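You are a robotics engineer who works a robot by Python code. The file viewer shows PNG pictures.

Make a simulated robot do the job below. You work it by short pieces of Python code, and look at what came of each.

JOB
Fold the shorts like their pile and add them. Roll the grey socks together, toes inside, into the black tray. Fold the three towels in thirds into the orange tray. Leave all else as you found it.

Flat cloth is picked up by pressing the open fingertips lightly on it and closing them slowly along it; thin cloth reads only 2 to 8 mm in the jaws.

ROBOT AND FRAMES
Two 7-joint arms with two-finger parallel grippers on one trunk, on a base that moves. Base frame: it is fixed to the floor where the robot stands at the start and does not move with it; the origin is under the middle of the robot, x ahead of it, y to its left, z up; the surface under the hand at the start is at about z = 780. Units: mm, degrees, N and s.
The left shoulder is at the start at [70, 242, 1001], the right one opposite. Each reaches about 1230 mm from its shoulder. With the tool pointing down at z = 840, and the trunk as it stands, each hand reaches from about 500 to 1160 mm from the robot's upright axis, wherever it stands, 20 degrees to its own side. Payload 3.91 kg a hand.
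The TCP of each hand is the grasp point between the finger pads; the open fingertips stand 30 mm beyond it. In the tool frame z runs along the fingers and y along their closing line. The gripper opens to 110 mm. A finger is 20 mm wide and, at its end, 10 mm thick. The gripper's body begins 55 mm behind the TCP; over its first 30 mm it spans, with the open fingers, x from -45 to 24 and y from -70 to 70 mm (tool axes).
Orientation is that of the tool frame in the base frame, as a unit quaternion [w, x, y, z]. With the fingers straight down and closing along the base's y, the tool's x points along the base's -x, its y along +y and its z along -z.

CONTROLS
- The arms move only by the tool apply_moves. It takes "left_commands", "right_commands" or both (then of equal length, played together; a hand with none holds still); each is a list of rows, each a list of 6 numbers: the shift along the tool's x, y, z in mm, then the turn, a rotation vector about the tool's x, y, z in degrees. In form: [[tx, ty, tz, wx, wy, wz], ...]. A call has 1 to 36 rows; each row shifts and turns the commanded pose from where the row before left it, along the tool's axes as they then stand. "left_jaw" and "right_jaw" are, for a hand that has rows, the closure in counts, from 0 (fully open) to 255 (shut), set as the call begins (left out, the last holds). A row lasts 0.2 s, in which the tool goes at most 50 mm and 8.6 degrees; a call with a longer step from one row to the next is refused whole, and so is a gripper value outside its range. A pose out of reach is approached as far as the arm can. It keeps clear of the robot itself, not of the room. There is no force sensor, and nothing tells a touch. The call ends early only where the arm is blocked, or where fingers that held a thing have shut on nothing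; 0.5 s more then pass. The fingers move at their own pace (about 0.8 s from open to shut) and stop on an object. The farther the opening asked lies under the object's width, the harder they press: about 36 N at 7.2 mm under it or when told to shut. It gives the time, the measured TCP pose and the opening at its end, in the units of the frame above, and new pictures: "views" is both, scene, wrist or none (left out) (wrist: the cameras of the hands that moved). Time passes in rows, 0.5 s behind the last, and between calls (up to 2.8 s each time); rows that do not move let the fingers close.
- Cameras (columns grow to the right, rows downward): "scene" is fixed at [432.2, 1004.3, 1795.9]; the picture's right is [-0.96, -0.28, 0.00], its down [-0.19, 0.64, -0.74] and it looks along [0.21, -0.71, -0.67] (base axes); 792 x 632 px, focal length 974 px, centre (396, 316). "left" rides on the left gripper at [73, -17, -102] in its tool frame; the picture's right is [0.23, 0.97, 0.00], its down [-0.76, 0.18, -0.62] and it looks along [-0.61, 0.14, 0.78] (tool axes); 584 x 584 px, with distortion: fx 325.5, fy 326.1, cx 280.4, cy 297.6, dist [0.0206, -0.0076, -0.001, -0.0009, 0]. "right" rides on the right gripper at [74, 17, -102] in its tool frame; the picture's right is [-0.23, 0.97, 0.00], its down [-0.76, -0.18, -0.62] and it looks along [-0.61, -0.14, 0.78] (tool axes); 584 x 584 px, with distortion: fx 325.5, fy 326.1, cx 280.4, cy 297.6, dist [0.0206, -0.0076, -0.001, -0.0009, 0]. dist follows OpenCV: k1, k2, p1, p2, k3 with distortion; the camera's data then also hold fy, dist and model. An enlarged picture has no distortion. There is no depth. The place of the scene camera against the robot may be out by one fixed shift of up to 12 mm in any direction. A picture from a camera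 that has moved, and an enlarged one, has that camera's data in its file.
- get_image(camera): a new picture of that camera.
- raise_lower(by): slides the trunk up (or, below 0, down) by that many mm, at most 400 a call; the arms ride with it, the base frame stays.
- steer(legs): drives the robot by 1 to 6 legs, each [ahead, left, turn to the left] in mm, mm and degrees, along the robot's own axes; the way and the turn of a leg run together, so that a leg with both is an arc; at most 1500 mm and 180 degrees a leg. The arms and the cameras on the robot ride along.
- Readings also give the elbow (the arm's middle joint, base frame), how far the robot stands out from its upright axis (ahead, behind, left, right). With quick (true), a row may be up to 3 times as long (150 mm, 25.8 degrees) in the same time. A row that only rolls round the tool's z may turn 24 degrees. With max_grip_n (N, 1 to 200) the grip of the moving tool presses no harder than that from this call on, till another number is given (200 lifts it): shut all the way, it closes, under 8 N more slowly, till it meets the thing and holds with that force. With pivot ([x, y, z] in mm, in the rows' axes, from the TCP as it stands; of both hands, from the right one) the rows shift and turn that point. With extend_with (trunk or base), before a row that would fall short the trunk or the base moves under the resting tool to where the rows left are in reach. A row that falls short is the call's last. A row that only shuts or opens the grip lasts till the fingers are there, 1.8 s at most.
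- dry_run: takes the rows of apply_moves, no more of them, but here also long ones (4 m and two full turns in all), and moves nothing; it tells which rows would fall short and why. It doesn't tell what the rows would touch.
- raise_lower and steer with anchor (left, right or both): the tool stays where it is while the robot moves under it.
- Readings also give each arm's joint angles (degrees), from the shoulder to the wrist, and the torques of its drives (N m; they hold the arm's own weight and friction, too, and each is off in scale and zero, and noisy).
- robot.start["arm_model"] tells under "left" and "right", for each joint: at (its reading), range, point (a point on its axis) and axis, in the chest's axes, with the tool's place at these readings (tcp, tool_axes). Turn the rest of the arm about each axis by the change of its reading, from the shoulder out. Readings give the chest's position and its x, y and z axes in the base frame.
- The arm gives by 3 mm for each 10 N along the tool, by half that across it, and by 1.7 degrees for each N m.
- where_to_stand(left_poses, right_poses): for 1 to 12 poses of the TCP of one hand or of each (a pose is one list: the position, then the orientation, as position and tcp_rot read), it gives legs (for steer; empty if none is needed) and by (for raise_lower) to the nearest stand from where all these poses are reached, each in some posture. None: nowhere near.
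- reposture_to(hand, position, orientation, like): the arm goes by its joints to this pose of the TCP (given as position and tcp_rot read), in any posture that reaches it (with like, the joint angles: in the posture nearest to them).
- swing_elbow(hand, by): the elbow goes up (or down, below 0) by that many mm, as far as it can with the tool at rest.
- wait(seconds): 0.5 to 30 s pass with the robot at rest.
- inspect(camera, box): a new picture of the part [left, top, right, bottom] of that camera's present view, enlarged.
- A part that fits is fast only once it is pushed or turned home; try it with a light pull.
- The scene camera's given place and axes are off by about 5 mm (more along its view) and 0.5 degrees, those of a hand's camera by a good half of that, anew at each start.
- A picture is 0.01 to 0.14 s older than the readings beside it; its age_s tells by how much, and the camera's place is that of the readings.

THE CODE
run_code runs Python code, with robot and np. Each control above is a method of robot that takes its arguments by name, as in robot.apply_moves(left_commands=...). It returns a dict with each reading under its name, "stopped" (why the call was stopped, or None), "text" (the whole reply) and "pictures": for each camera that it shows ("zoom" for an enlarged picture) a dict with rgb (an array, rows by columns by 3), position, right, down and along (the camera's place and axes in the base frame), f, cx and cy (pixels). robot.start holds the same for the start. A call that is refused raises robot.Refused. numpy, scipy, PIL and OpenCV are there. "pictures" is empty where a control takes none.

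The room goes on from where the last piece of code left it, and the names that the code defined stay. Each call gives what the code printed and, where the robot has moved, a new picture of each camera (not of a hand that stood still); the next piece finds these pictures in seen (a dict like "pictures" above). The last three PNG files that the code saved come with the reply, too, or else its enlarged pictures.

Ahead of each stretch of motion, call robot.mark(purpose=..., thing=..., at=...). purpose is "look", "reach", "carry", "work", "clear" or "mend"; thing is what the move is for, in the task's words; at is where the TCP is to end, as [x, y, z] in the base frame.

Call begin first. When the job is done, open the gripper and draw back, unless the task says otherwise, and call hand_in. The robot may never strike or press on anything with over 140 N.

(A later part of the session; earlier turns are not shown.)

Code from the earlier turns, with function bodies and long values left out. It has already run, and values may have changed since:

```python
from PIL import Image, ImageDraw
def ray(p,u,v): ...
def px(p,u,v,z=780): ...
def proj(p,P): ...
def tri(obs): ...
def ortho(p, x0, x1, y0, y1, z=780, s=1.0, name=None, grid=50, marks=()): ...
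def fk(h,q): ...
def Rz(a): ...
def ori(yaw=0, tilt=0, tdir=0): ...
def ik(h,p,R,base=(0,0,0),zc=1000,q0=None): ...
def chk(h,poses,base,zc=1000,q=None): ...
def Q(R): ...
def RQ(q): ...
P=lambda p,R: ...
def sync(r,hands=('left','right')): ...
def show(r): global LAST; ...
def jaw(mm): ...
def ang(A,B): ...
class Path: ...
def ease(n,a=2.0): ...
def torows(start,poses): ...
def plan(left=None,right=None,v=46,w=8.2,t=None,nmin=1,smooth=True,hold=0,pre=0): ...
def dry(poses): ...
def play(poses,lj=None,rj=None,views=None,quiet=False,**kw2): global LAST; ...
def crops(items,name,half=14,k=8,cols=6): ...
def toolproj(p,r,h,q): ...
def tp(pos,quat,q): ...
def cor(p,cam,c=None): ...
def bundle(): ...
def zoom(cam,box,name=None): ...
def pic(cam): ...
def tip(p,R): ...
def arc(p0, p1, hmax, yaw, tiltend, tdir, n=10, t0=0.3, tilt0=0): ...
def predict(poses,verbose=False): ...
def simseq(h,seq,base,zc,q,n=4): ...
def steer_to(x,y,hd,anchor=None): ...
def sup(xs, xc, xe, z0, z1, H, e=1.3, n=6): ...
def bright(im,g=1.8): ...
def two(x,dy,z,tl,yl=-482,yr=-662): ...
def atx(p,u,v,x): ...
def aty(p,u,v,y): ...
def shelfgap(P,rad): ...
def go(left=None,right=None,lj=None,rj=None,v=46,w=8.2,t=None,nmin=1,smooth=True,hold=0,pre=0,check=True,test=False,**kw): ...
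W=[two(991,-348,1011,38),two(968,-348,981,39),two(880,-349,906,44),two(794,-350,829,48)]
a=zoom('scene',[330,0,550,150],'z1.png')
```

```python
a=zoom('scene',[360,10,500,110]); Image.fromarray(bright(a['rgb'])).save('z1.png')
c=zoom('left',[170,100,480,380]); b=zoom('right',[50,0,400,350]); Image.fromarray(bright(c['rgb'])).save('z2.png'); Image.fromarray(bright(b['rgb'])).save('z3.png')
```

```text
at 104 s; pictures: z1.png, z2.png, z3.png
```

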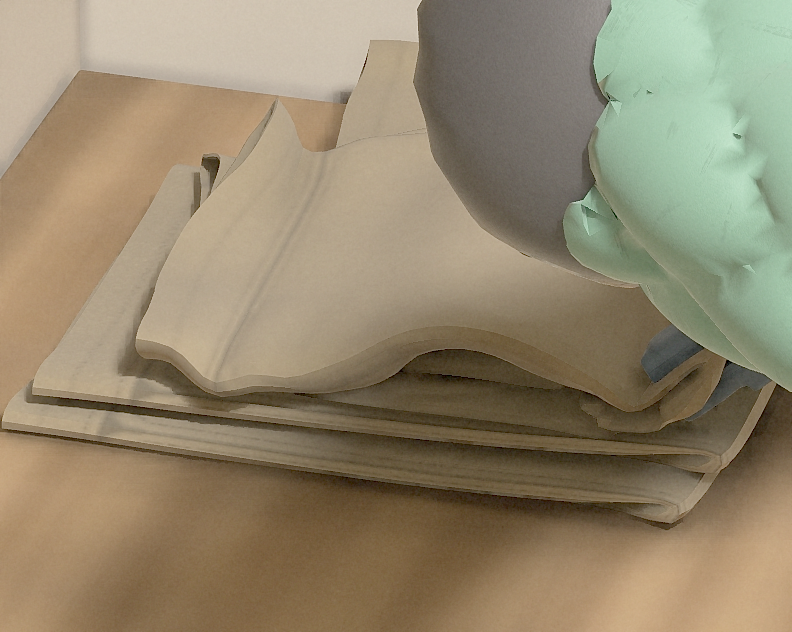

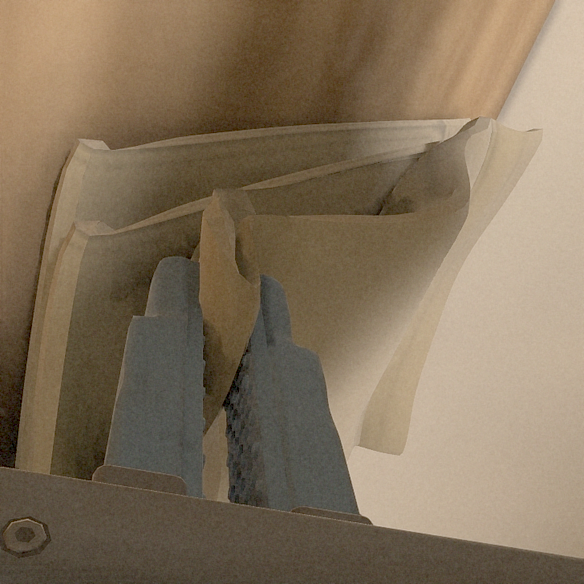

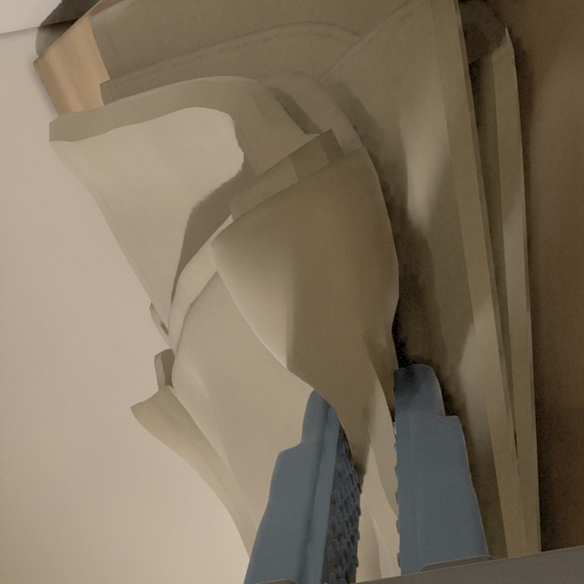

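```python
print('hem outer',tri([(a,370,40),(b,50,140)]))
print('waist outer top',tri([(a,277,98),(b,131,407)]),tri([(a,277,98),(c,405,452)]))
print('waist inner',tri([(a,137,340),(c,542,129)]))
print('waist bend',tri([(a,215,392),(c,478,118)]))
print('hump',[aty(a,455,330,y) for y in(-810,-820,-830)])
print('pile hems', [px(b,103,82,z).round() for z in(790,800)])
```

```text
hem outer (array([  980.62860544, -1090.45738087,   826.36932584]), [1.0, 1.0])
waist outer top (array([ 986.82400977, -971.58716666,  852.81462723]), [1.0, 1.0]) (array([ 985.11685949, -966.39461248,  854.51773945]), [0.2, 0.2])
waist inner (array([ 990.87617063, -796.56614172,  834.15245855]), [0.6, 0.6])
waist bend (array([ 960.86312116, -797.30185702,  816.8949383 ]), [0.5, 0.5])
hump [array([ 873., -810.,  848.]), array([ 875., -820.,  843.]), array([ 877., -830.,  837.])]
pile hems [array([  995., -1106.,   790.]), array([  968., -1104.,   800.])]
at 104 s; pictures: none, as the robot has not moved
```

```python
YWALL=-1053
W=[two(781,-351,828,46)]
r=go(left=[w[0] for w in W],right=[w[1] for w in W],v=8,quiet=True)
robot.mark(purpose='clear',thing='shorts',at=[790,-980,930])
W=[two(776,-351,835,44),two(762,-351,853,38),two(775,-335,905,22)]
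r=go(left=[w[0] for w in W],right=[w[1] for w in W],lj=34,rj=34,v=22,pre=1,t=[0,.2,.5,1])
a=zoom('scene',[350,0,540,130]); Image.fromarray(bright(a['rgb'])).save('z1.png')
```

```text
pred left elbow y -373.0 -373.0 x max 718.0 z min 1156.0 err 0.0 end q [96, 1, -113, 81, 57, -86, 26] end el [ 718. -373. 1156.]
 pred right elbow y -1036.0 -1036.0 x max 150.0 z min 1138.0 err 0.0 end q [97, 51, -115, 89, 83, -26, -74] end el [  146. -1036.  1140.]
 pred left elbow y -373.0 -323.0 x max 745.0 z min 1155.0 err 0.0 end q [96, 7, -100, 79, 77, -87, 12] end el [ 745. -323. 1169.]
 pred right elbow y -1036.0 -1013.0 x max 198.0 z min 1139.0 err 0.0 end q [105, 44, -114, 83, 100, -56, -83] end el [  198. -1013.  1204.]
t 109.0 stopped: None base [73.1, -259.7, -29.4] chest z 1120.8
  left [766.6, -816.5, 932.6] cmd [ 766.8 -817.   932.8] gap 34.0 q [97, 8, -100, 80, 76, -86, 13] el [739.0, -314.0, 1182.0]
  right [759.6, -997.6, 932.4] cmd [ 760.8 -997.   932.8] gap 33.8 q [106, 44, -116, 84, 100, -55, -82] el [189.0, -1008.0, 1221.0]
at 109 s; pictures: scene, right, left, z1.png
```

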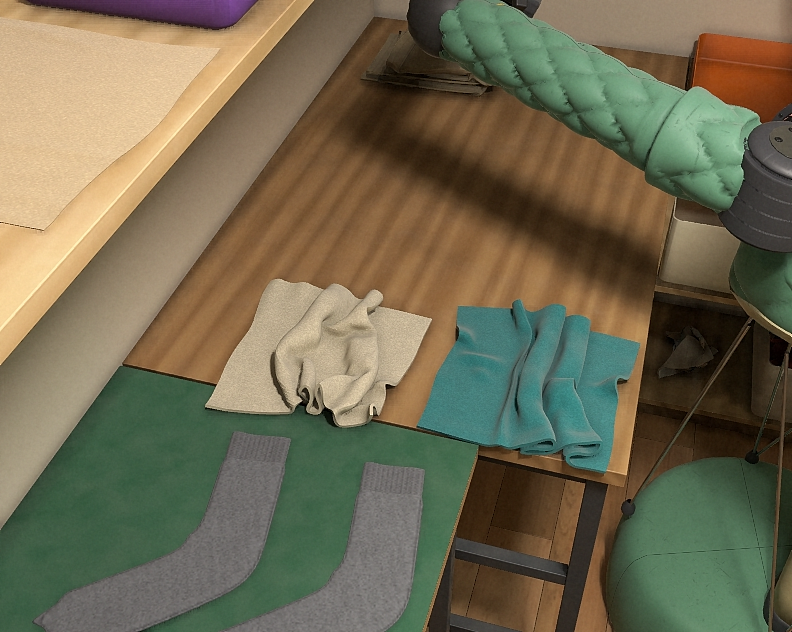

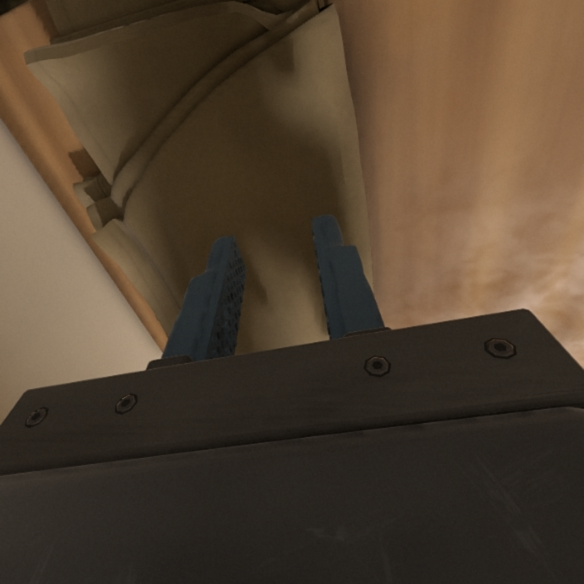

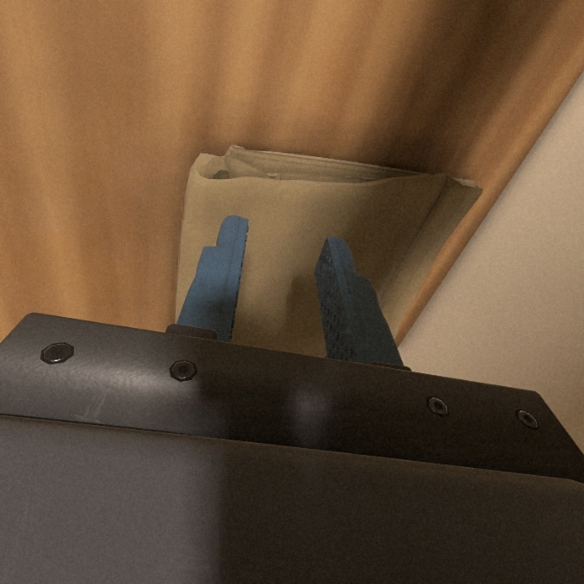

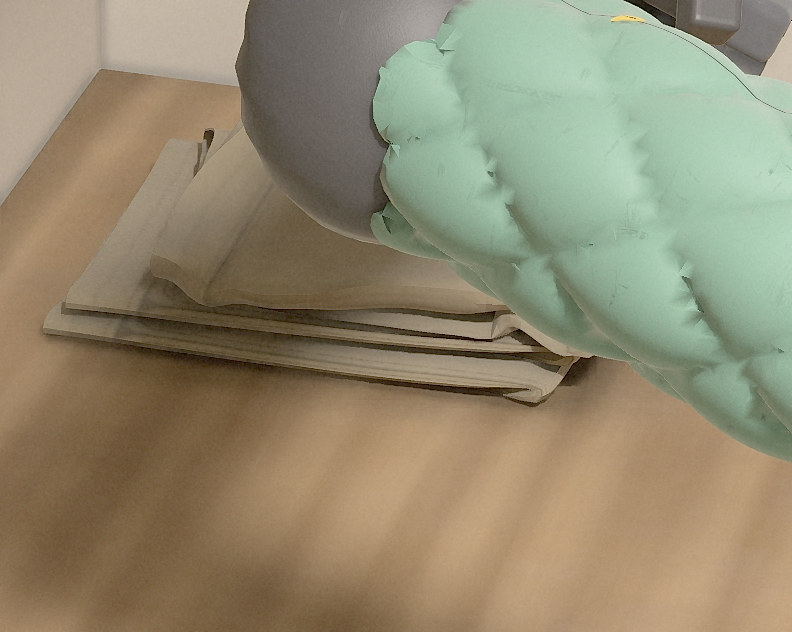

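```python
l=pic('left'); rr=pic('right')
A=ortho(l,700,1080,-1150,-750,z=818,s=1.6,grid=50); B=ortho(rr,700,1080,-1150,-750,z=818,s=1.6,grid=50)
Image.fromarray(bright(np.hstack([A,B]))).save('o2.png')
c=zoom('left',[160,90,500,390]); b=zoom('right',[10,0,380,370]); Image.fromarray(bright(c['rgb'])).save('z2.png'); Image.fromarray(bright(b['rgb'])).save('z3.png')
print('fold corner',tri([(a,580,356),(l,200,153)]),'waist inner',tri([(a,152,256),(l,483,189)]))
```

```text
fold corner (array([ 762.88676938, -808.69337217,  811.31093114]), [3.7, 3.7]) waist inner (array([ 987.63854515, -801.39282461,  838.89017412]), [0.8, 0.8])
at 109 s; pictures: o2.png, z2.png, z3.png
```

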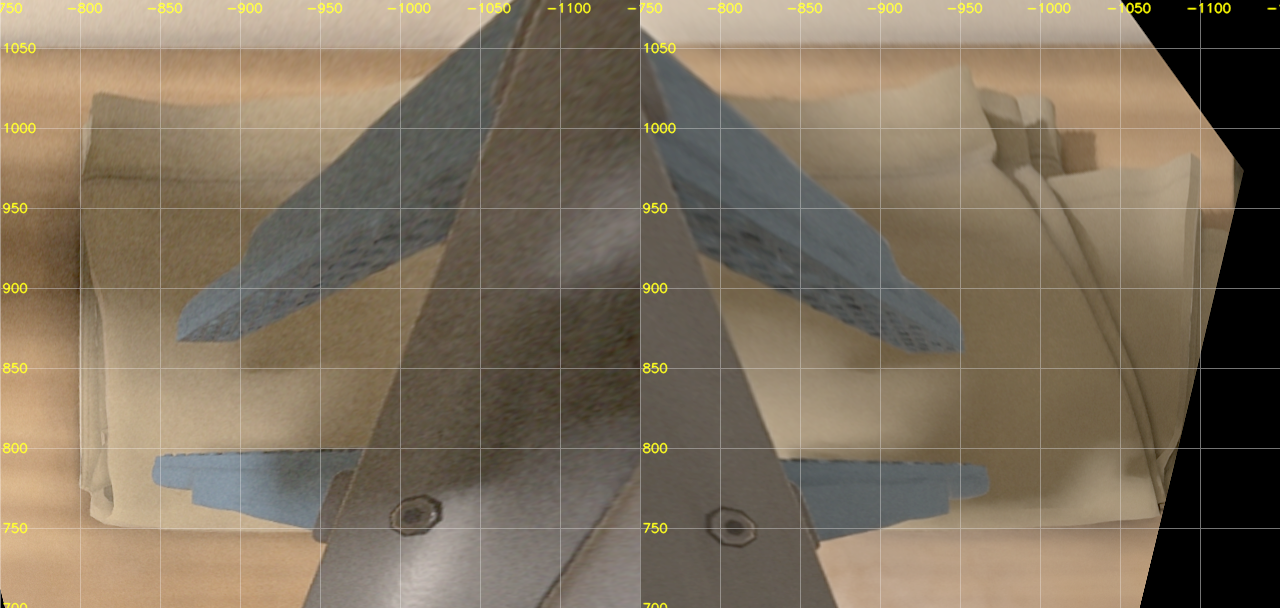

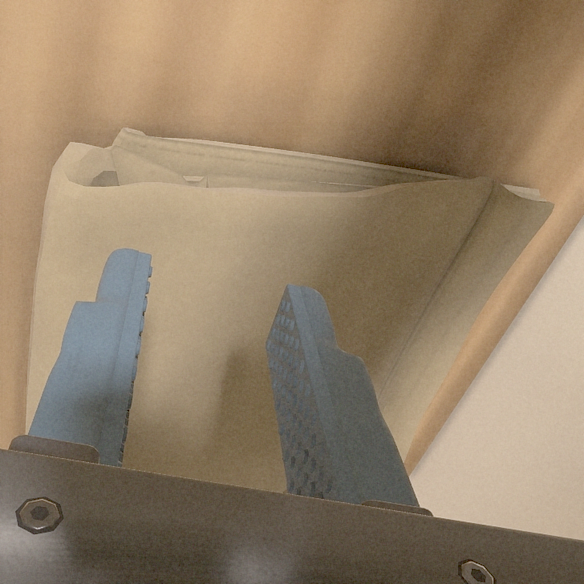

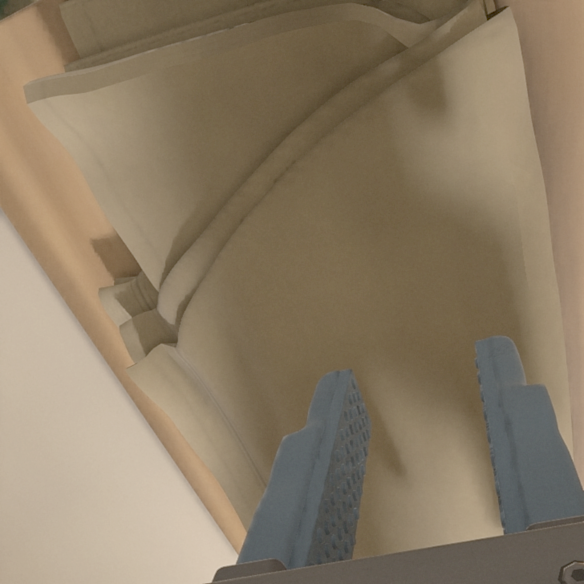

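```python
robot.mark(purpose='work',thing='shorts',at=[1000,-950,838])
def two2(x,z,tl): return tip((x,-826,z),ori(-90,tl,0)),tip((x,-952,z+1),ori(90,tl,0))
W=[two2(890,862,28),two2(945,827,30)]
r=go(left=[w[0] for w in W],right=[w[1] for w in W],lj=0,rj=0,v=36,quiet=True,test=True)
```

```text
pred left elbow y -346.0 -323.0 x max 745.0 z min 1118.0 err 0.0 end q [91, 5, -106, 59, 69, -76, 0] end el [ 737. -346. 1118.]
 pred right elbow y -1010.0 -941.0 x max 349.0 z min 1139.0 err 0.0 end q [94, 27, -112, 62, 101, -45, -86] end el [ 349. -941. 1139.]
8 rows; every row is in reach shelf gap 109
at 109 s; pictures: scene
```

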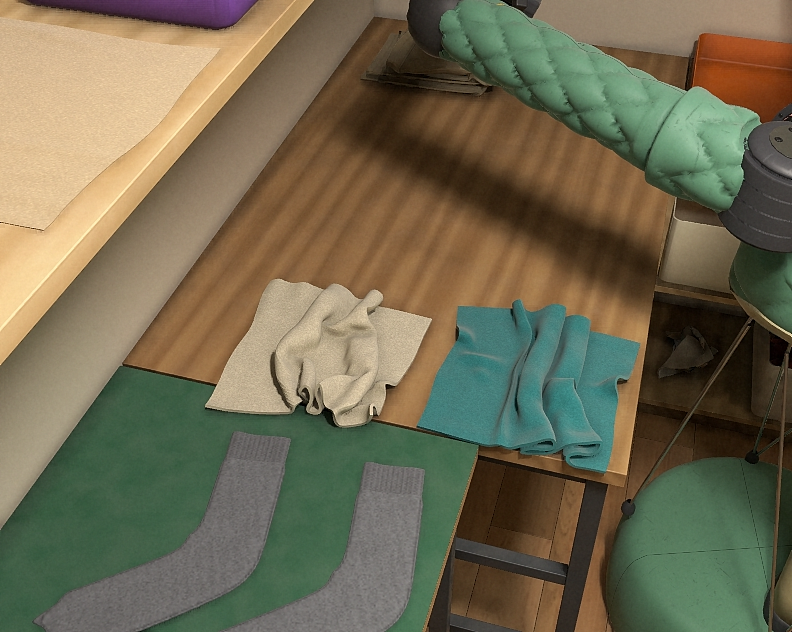

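```python
r=play(r,lj=0,rj=0,quiet=True)
W=[two2(972,820,30),two2(990,813,30),two2(1012,810,30)]
r=go(left=[w[0] for w in W],right=[w[1] for w in W],v=13)
a=zoom('scene',[350,0,540,130]); Image.fromarray(bright(a['rgb'])).save('z1.png')
```

```text
pred left elbow y -368.0 -346.0 x max 737.0 z min 1093.0 err 0.0 end q [88, 2, -105, 46, 69, -72, -9] end el [ 724. -368. 1093.]
 pred right elbow y -939.0 -882.0 x max 416.0 z min 1100.0 err 0.0 end q [90, 18, -108, 44, 106, -48, -95] end el [ 416. -882. 1100.]
t 113.8 stopped: None base [73.0, -259.7, -29.4] chest z 1121.8
  left [992.7, -826.8, 846.1] cmd [ 997. -826.  836.] gap 0.0 q [90, 2, -105, 47, 70, -72, -9] el [716.0, -361.0, 1108.0]
  right [993.8, -953.5, 846.2] cmd [ 997. -952.  837.] gap 0.0 q [90, 18, -107, 45, 105, -49, -95] el [407.0, -878.0, 1112.0]
at 114 s; pictures: scene, right, left, z1.png
```

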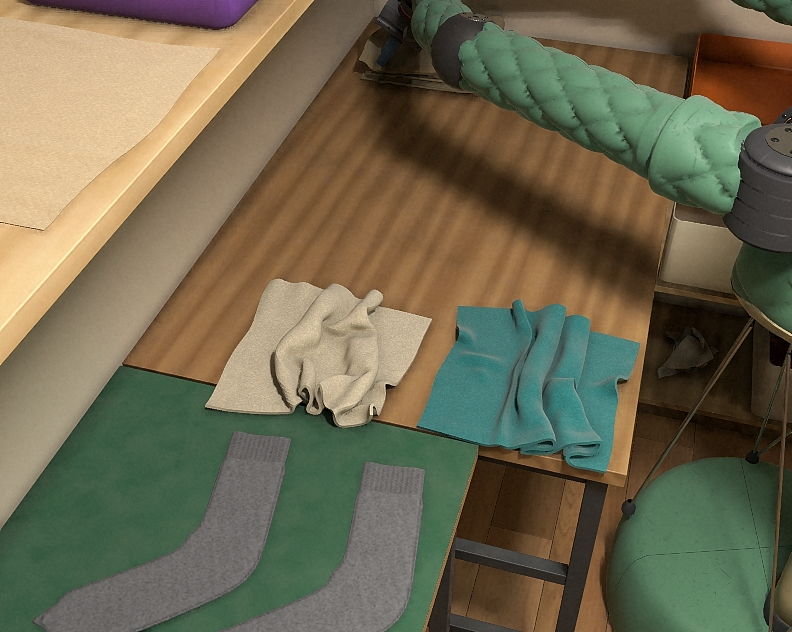

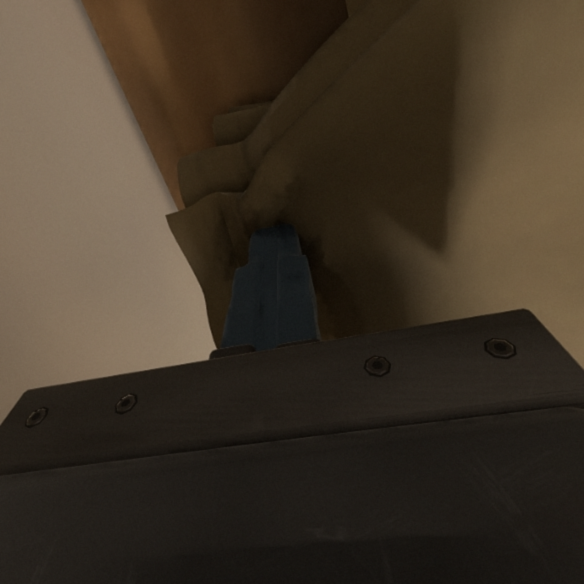

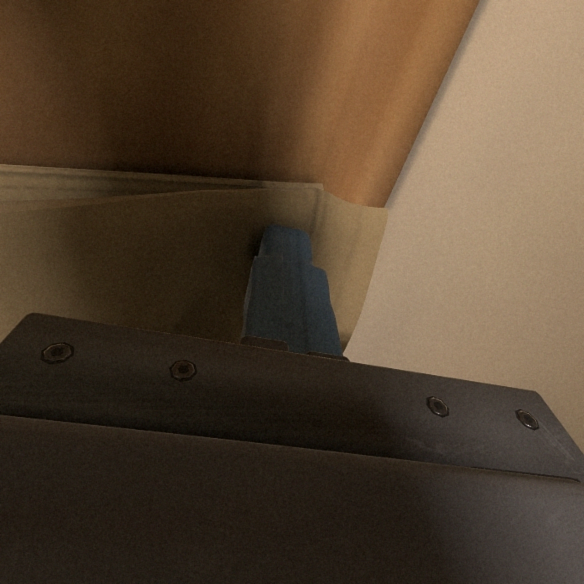

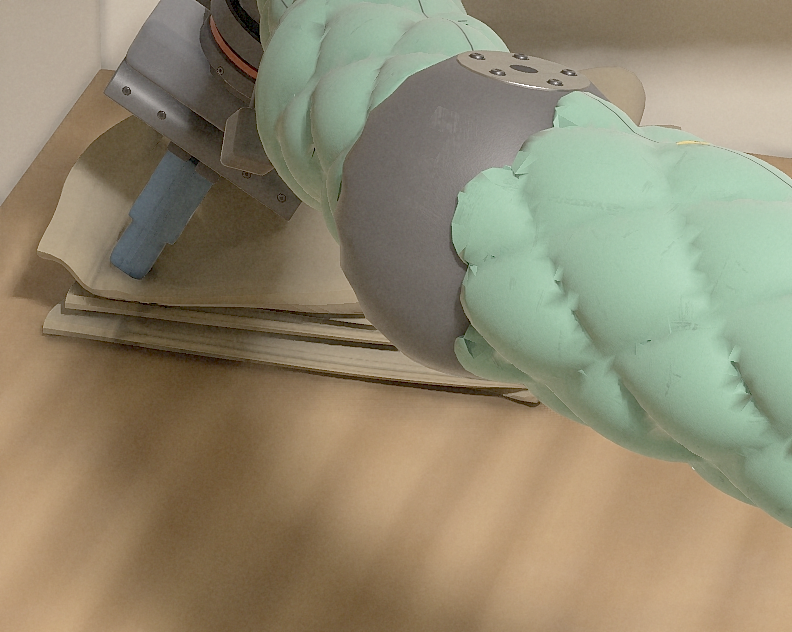

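```python
l=pic('left'); rr=pic('right')
print('waist inner',tri([(a,38,250),(l,388,209)]),'crease',tri([(a,85,290),(l,327,194)]))
print('hem edge',[px(rr,347,15,z).round() for z in(810,820,830)])
print('far bit',[px(a,645,90,z).round() for z in(815,825,835)], [px(a,680,128,z).round() for z in(800,810)])
A=ortho(l,850,1100,-950,-750,z=815,s=2.5,grid=50); B=ortho(rr,850,1100,-1120,-880,z=815,s=2.5,grid=50)
Image.fromarray(bright(np.hstack([A,B]),2.2)).save('o2.png')
a2=zoom('scene',[440,0,540,70]); Image.fromarray(bright(a2['rgb'])).save('z1.png')
```

```text
waist inner (array([1048.30841258, -801.22141548,  833.66324985]), [0.9, 0.9]) crease (array([1024.99728792, -802.23929173,  815.48662743]), [2.3, 2.3])
hem edge [array([  972., -1026.,   810.]), array([  968., -1026.,   820.]), array([  965., -1026.,   830.])]
far bit [array([  796., -1110.,   815.]), array([  792., -1089.,   825.]), array([  789., -1067.,   835.])] [array([  773., -1101.,   800.]), array([  770., -1080.,   810.])]
at 114 s; pictures: o2.png, z1.png
```

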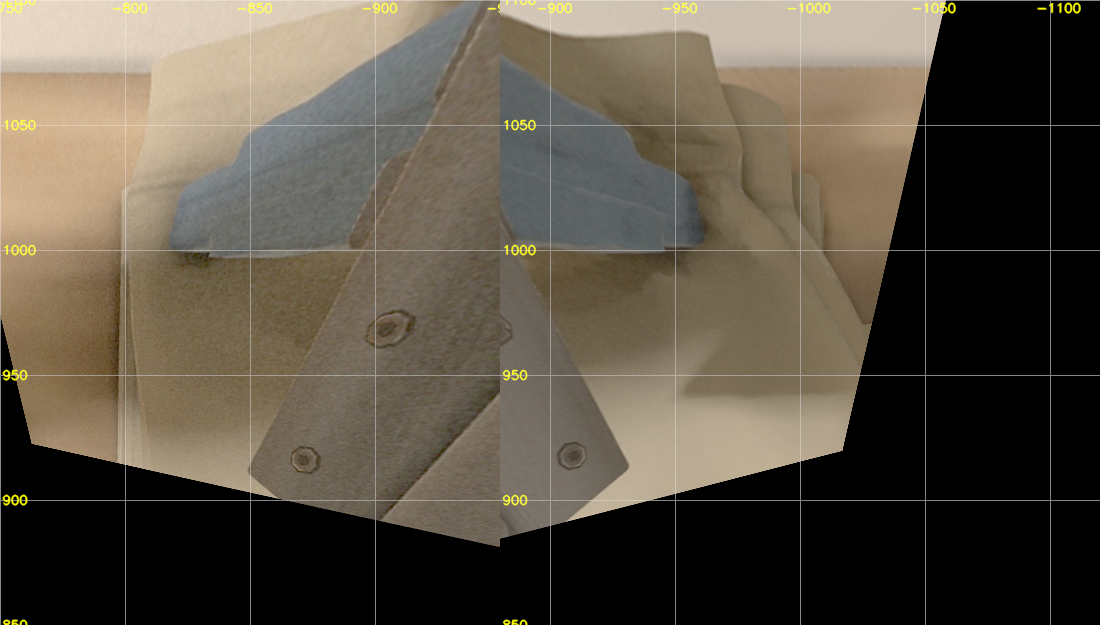

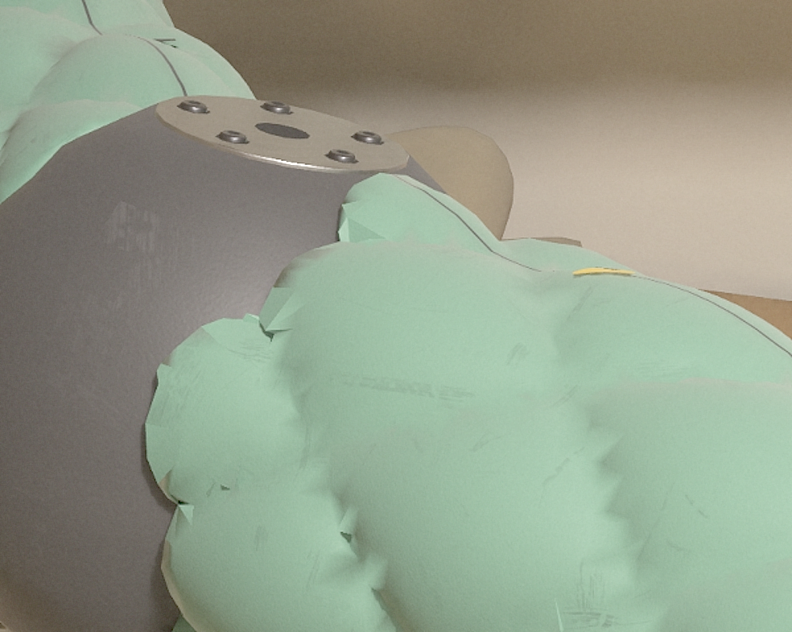

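```python
robot.mark(purpose='mend',thing='shorts',at=[1005,-950,845])
def two2(x,z,tl): return tip((x,-826,z),ori(-90,tl,0)),tip((x,-950,z),ori(90,tl,0))
W=[two2(1008,830,30),two2(1022,852,30),two2(1042,850,30),two2(1054,830,30),two2(1058,816,30)]
r=go(left=[w[0] for w in W],right=[w[1] for w in W],v=16)
a=zoom('scene',[345,10,445,90]); Image.fromarray(bright(a['rgb'])).save('z1.png')
```

```text
pred left elbow y -395.0 -363.0 x max 727.0 z min 1083.0 err 0.0 end q [87, -1, -104, 35, 71, -69, -17] end el [ 705. -395. 1083.]
 pred right elbow y -888.0 -809.0 x max 472.0 z min 1073.0 err 0.0 end q [86, 8, -103, 26, 108, -52, -105] end el [ 472. -809. 1073.]
t 116.1 stopped: None base [73.1, -259.7, -29.4] chest z 1122.2
  left [1042.8, -825.9, 841.7] cmd [1043. -826.  842.] gap 0.0 q [88, -1, -103, 37, 70, -70, -16] el [703.0, -382.0, 1096.0]
  right [1041.9, -950.3, 841.4] cmd [1043. -950.  842.] gap 0.0 q [87, 10, -102, 29, 106, -52, -104] el [456.0, -818.0, 1089.0]
at 116 s; pictures: scene, right, left, z1.png
```

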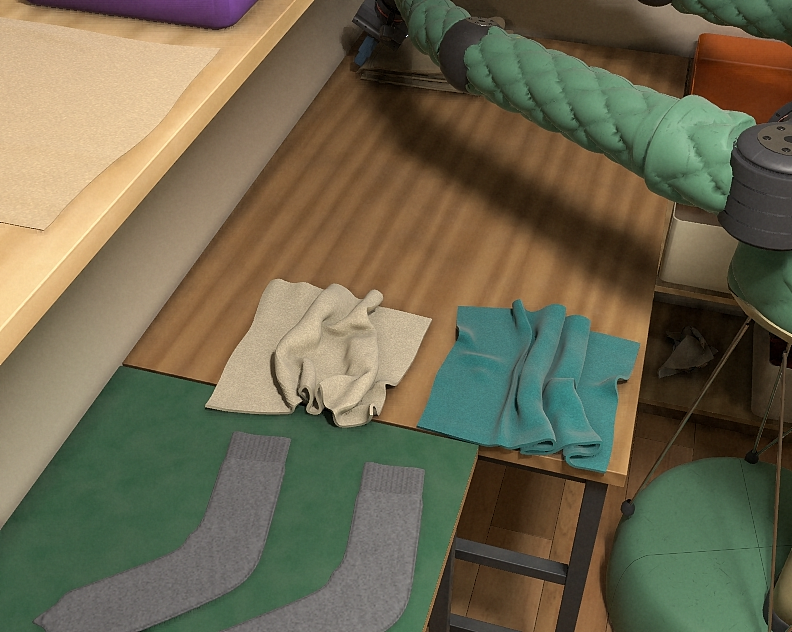

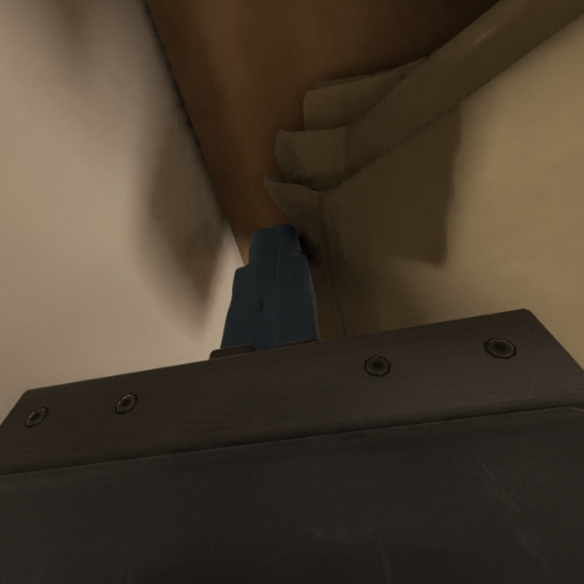

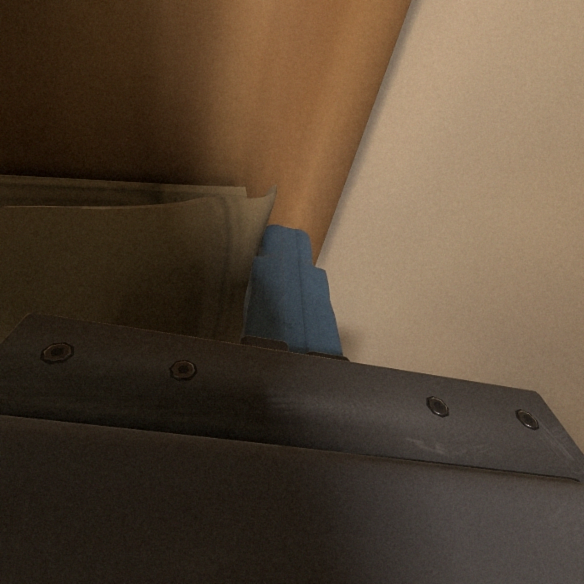

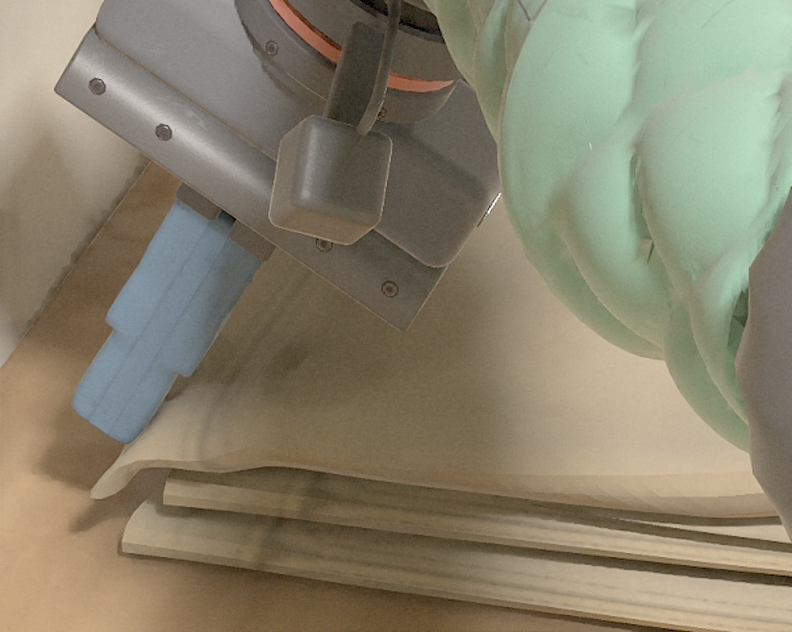

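```python
W=[two2(1046,818,30),two2(1022,818.5,30)]
r=go(left=[w[0] for w in W],right=[w[1] for w in W],v=10,quiet=True)
print(r['left_position'],r['right_position'])
robot.mark(purpose='clear',thing='shorts',at=[860,-800,960])
r=go(left=[tip((1016,-826,845),ori(-90,29,0)),tip((930,-770,915),ori(-85,18,0)),tip((860,-720,945),ori(-80,10,0))],
     right=[tip((1016,-950,845),ori(90,29,0)),tip((930,-935,915),ori(85,18,0)),tip((860,-920,945),ori(80,10,0))],t=[0,.18,.62,1],v=40)
a=zoom('scene',[350,0,540,130]); Image.fromarray(bright(a['rgb'])).save('z1.png')
l=pic('left'); rr=pic('right')
A=ortho(l,700,1100,-1150,-750,z=820,s=1.6,grid=50); B=ortho(rr,700,1100,-1150,-750,z=820,s=1.6,grid=50)
Image.fromarray(bright(np.hstack([A,B]))).save('o2.png')
```

```text
pred left elbow y -392.0 -371.0 x max 722.0 z min 1082.0 err 0.0 end q [88, 2, -103, 45, 69, -72, -11] end el [ 722. -371. 1092.]
 pred right elbow y -872.0 -815.0 x max 468.0 z min 1074.0 err 0.0 end q [89, 16, -105, 42, 104, -50, -96] end el [ 425. -872. 1094.]
[1007.2, -825.5, 844.3] [1007.6, -949.9, 846.4]
 pred left elbow y -371.0 -221.0 x max 782.0 z min 1099.0 err 0.0 end q [97, 19, -96, 79, 87, -88, 10] end el [ 782. -221. 1173.]
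 pred right elbow y -941.0 -871.0 x max 426.0 z min 1102.0 err 0.0 end q [106, 28, -114, 69, 108, -71, -73] end el [ 327. -941. 1232.]
t 120.8 stopped: None base [73.1, -259.7, -29.4] chest z 1120.7
  left [854.2, -719.9, 974.4] cmd [ 854.8 -720.   974.5] gap 0.0 q [97, 19, -95, 80, 86, -88, 11] el [775.0, -213.0, 1182.0]
  right [854.2, -920.1, 974.5] cmd [ 854.8 -920.   974.5] gap 0.0 q [106, 29, -114, 70, 107, -70, -72] el [315.0, -939.0, 1244.0]
at 121 s; pictures: scene, right, left, z1.png, o2.png
```

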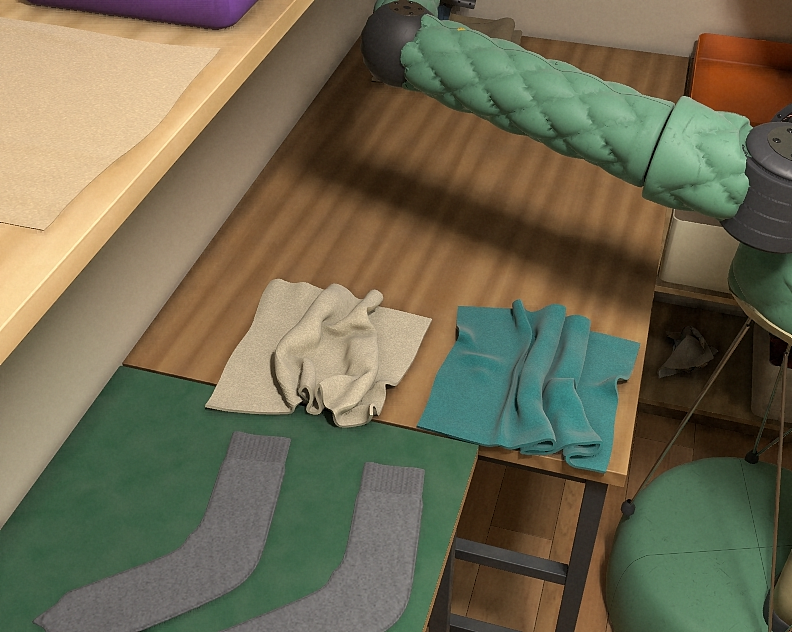

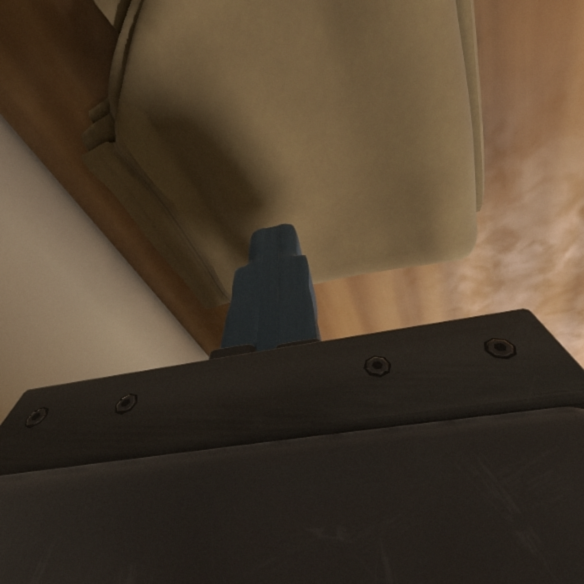

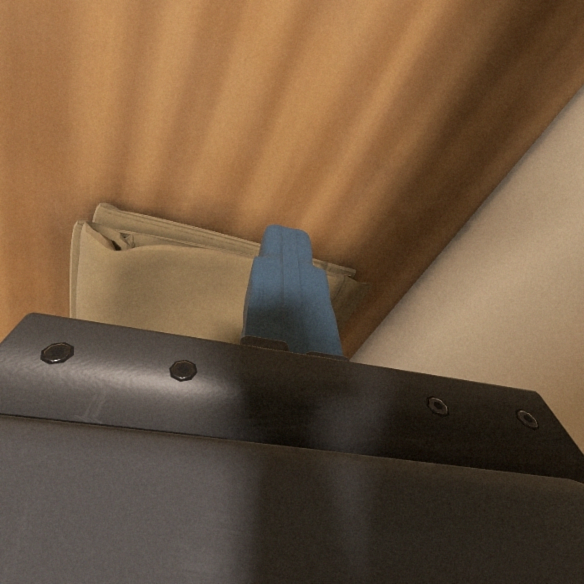

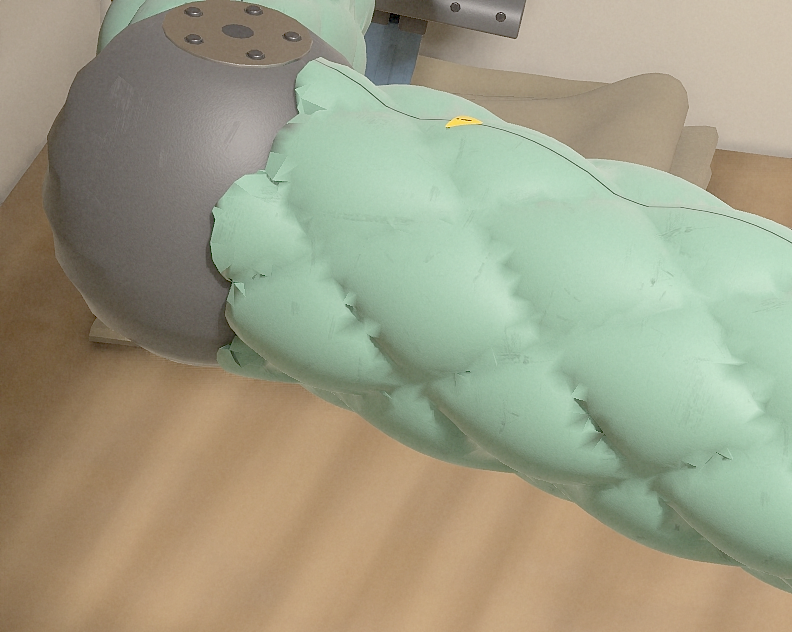

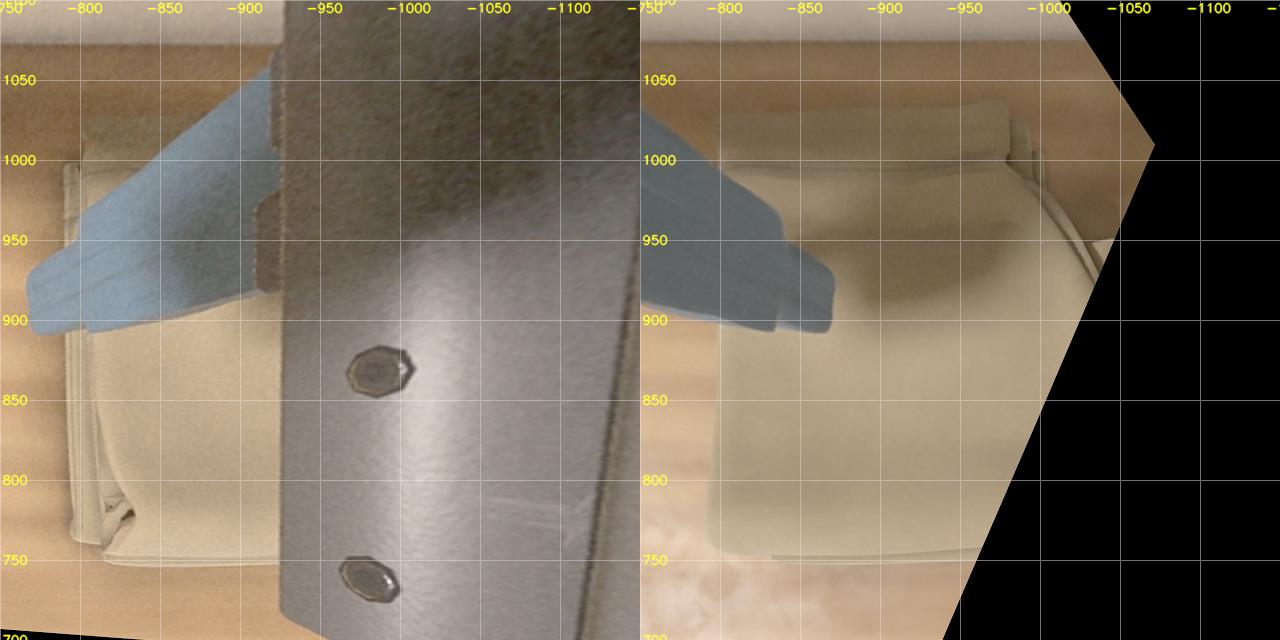

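```python
robot.mark(purpose='work',thing='shorts',at=[774,-1018,849])
WL=[((800,-820,935),ori(-25,3,0)),((773,-866,890),ori(0)),((773,-866,848.5),ori(0))]
WR=[((800,-1000,935),ori(25,3,0)),((776,-1022,890),ori(0)),((776,-1022,848.5),ori(0))]
ps=go(left=WL,right=WR,t=[0,.55,.82,1],test=True)
```

```text
pred left elbow y -370.0 -225.0 x max 781.0 z min 1086.0 err 0.0 end q [87, 2, -95, 61, 90, -85, 88] end el [ 722. -370. 1086.]
 pred right elbow y -965.0 -942.0 x max 325.0 z min 1196.0 err 0.0 end q [102, 32, -125, 66, 113, -70, -3] end el [ 304. -964. 1196.]
15 rows; every row is in reach shelf gap 109
at 121 s; pictures: scene
```

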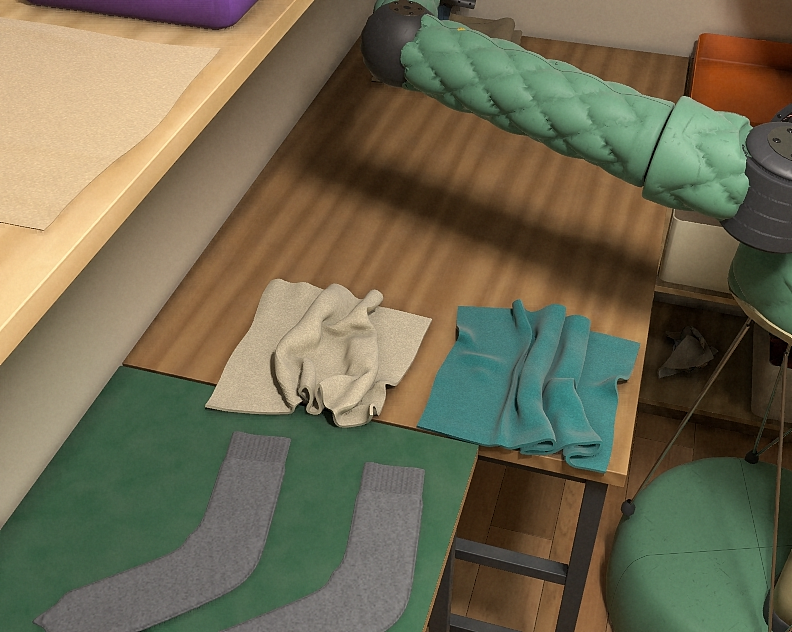

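```python
r=play(ps,lj=76,rj=76)
robot.mark(purpose='clear',thing='shorts',at=[760,-800,980])
r=go(left=[((773,-864,895),ori(0)),((760,-700,960),ori(0)),((740,-420,975),ori(0))],right=[((776,-1020,895),ori(0)),((770,-950,960),ori(0)),((760,-850,975),ori(0))],t=[0,.16,.5,1])
a=zoom('scene',[350,0,540,130]); Image.fromarray(bright(a['rgb'])).save('z1.png')
```

```text
t 124.5 stopped: None base [73.1, -259.7, -29.4] chest z 1122.0
  left [773.5, -865.3, 852.8] cmd [ 773.  -866.   848.5] gap 75.2 q [87, 2, -94, 61, 89, -85, 89] el [716.0, -362.0, 1095.0]
  right [776.3, -1021.9, 853.1] cmd [  776.  -1022.    848.5] gap 75.7 q [103, 32, -124, 66, 112, -70, -2] el [295.0, -961.0, 1208.0]
 pred left elbow y -370.0 79.0 x max 801.0 z min 1085.0 err 0.0 end q [95, 51, -90, 120, 95, -92, 98] end el [ 775.   79. 1145.]
 pred right elbow y -966.0 -948.0 x max 302.0 z min 1196.0 err 0.0 end q [114, 31, -123, 86, 113, -74, 16] end el [ 286. -948. 1291.]
t 129.1 stopped: None base [73.1, -259.7, -29.4] chest z 1121.3
  left [740.0, -420.2, 974.7] cmd [ 740. -420.  975.] gap 75.4 q [96, 51, -91, 120, 94, -91, 99] el [768.0, 84.0, 1157.0]
  right [759.0, -850.1, 974.7] cmd [ 760. -850.  975.] gap 75.4 q [115, 31, -124, 86, 113, -73, 16] el [276.0, -942.0, 1307.0]
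at 129 s; pictures: scene, right, left, z1.png
```

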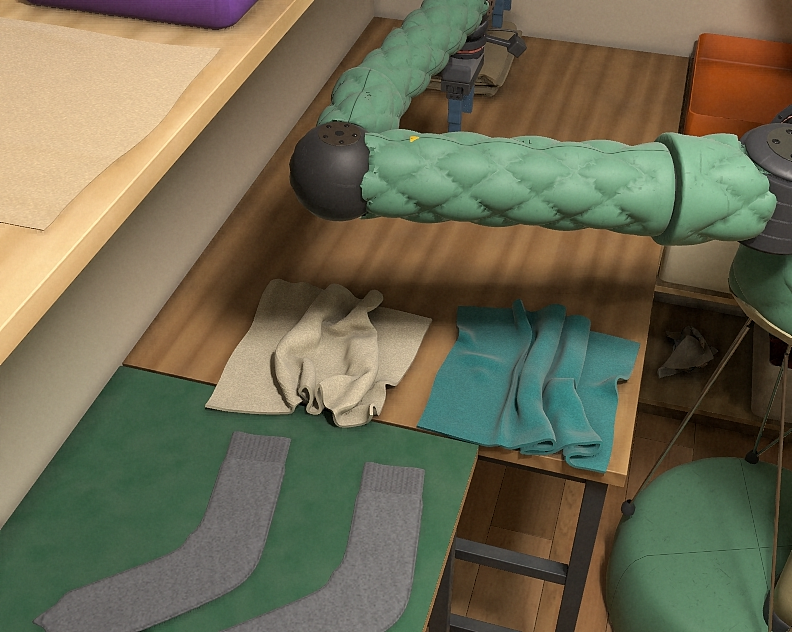

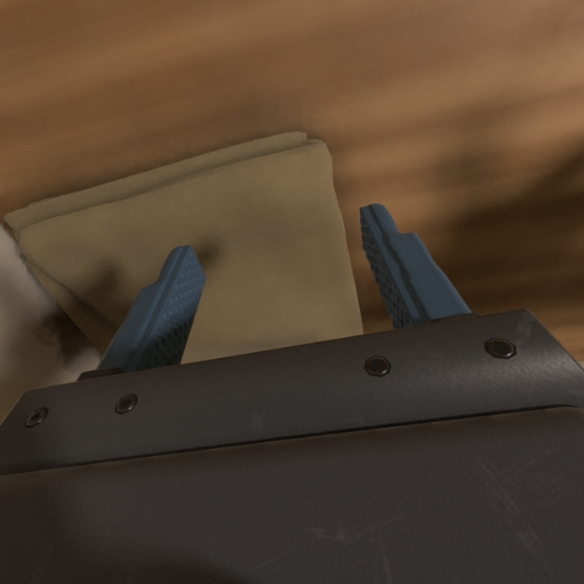

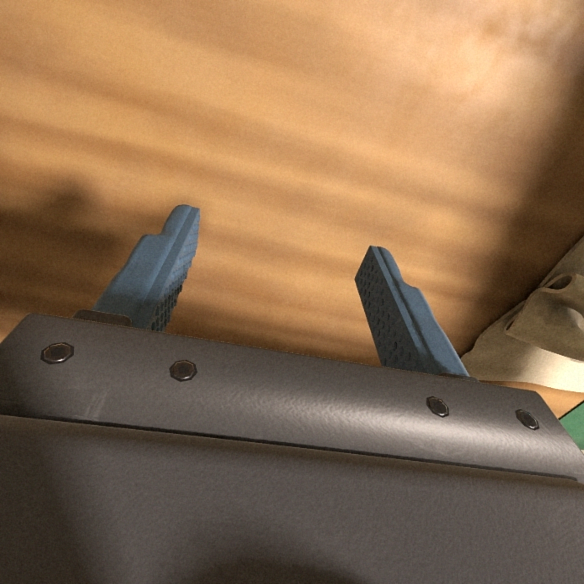

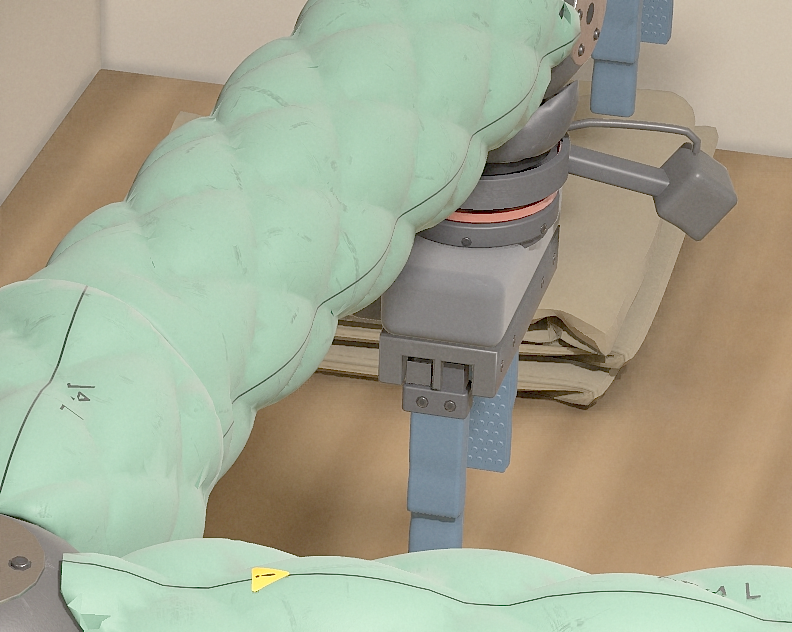

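```python
import os
print(sorted(os.listdir('.')))
```

```text
['.link', '.mark', '.new', '.shown', 'c.png', 'now.json', 'o1.png', 'o2.png', 'o3.png', 'pics', 'printed.txt', 'z.png', 'z0.png', 'z1.png', 'z2.png', 'z3.png']
at 129 s; pictures: none, as the robot has not moved
```

```python
fs=sorted(os.listdir('pics')); print([f for f in fs if 'left' in f and f.endswith('png')])
```

```text
['000_left.png', '001_left.png', '009_left.png', '012_left.png', '015_left.png', '019_left.png', '024_left.png', '026_left.png', '030_left.png', '033_left.png', '042_left.png', '048_left.png', '052_left.png', '056_left.png', '057_left.png', '062_left.png', '066_left.png', '072_left.png', '075_left.png', '078_left.png', '081_left.png', '084_left.png', '087_left.png', '089_left.png', '091_left.png', '093_left.png', '099_left.png', '103_left.png', '107_left.png', '113_left.png', '120_left.png', '124_left.png', '125_left.png', '128_left.png', '131_left.png', '136_left.png', '139_left.png', '141_left.png', '149_left.png', '152_left.png', '153_left.png', '162_left.png', '166_left.png', '168_left.png', '172_left.png', '181_left.png', '182_left.png', '187_left.png', '192_left.png', '193_left.png', '199_left.png', '205_left.png', '207_left.png', '209_left.png', '214_left.png']
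at 129 s; pictures: none, as the robot has not moved
```

```python
ims=[Image.open('pics/%s_left.png'%k).convert('RGB').crop((384,120,584,440)).resize((600,960),Image.BICUBIC) for k in('024','042')]
Image.fromarray(np.hstack([np.array(i) for i in ims])).save('z.png')
```

```text
at 129 s; pictures: z.png
```

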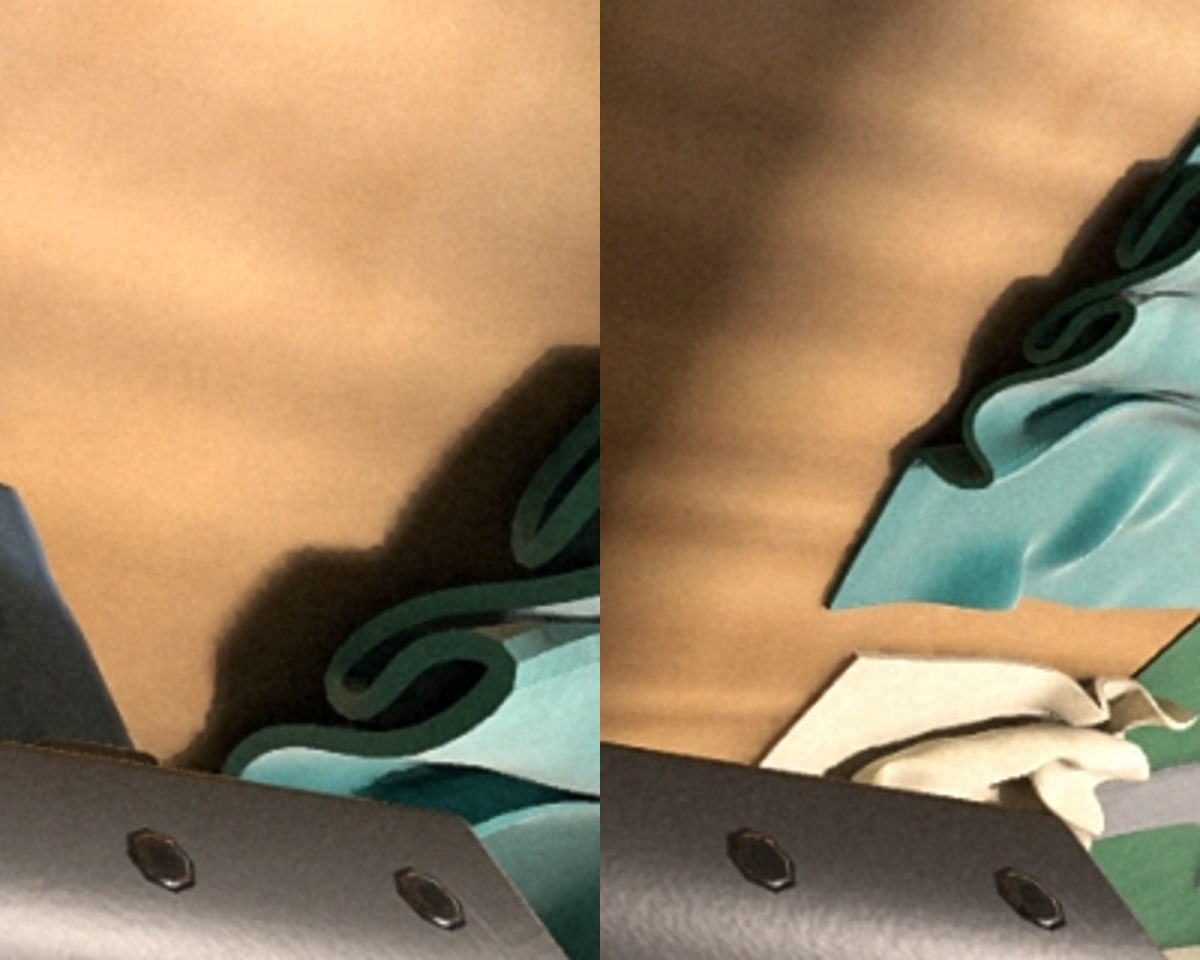

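```python
ims=[Image.open('pics/%s_left.png'%k).convert('RGB').crop((384,120,584,440)).resize((600,960),Image.BICUBIC) for k in('030','048')]
Image.fromarray(np.hstack([np.array(i) for i in ims])).save('z.png')
```

```text
at 129 s; pictures: z.png
```

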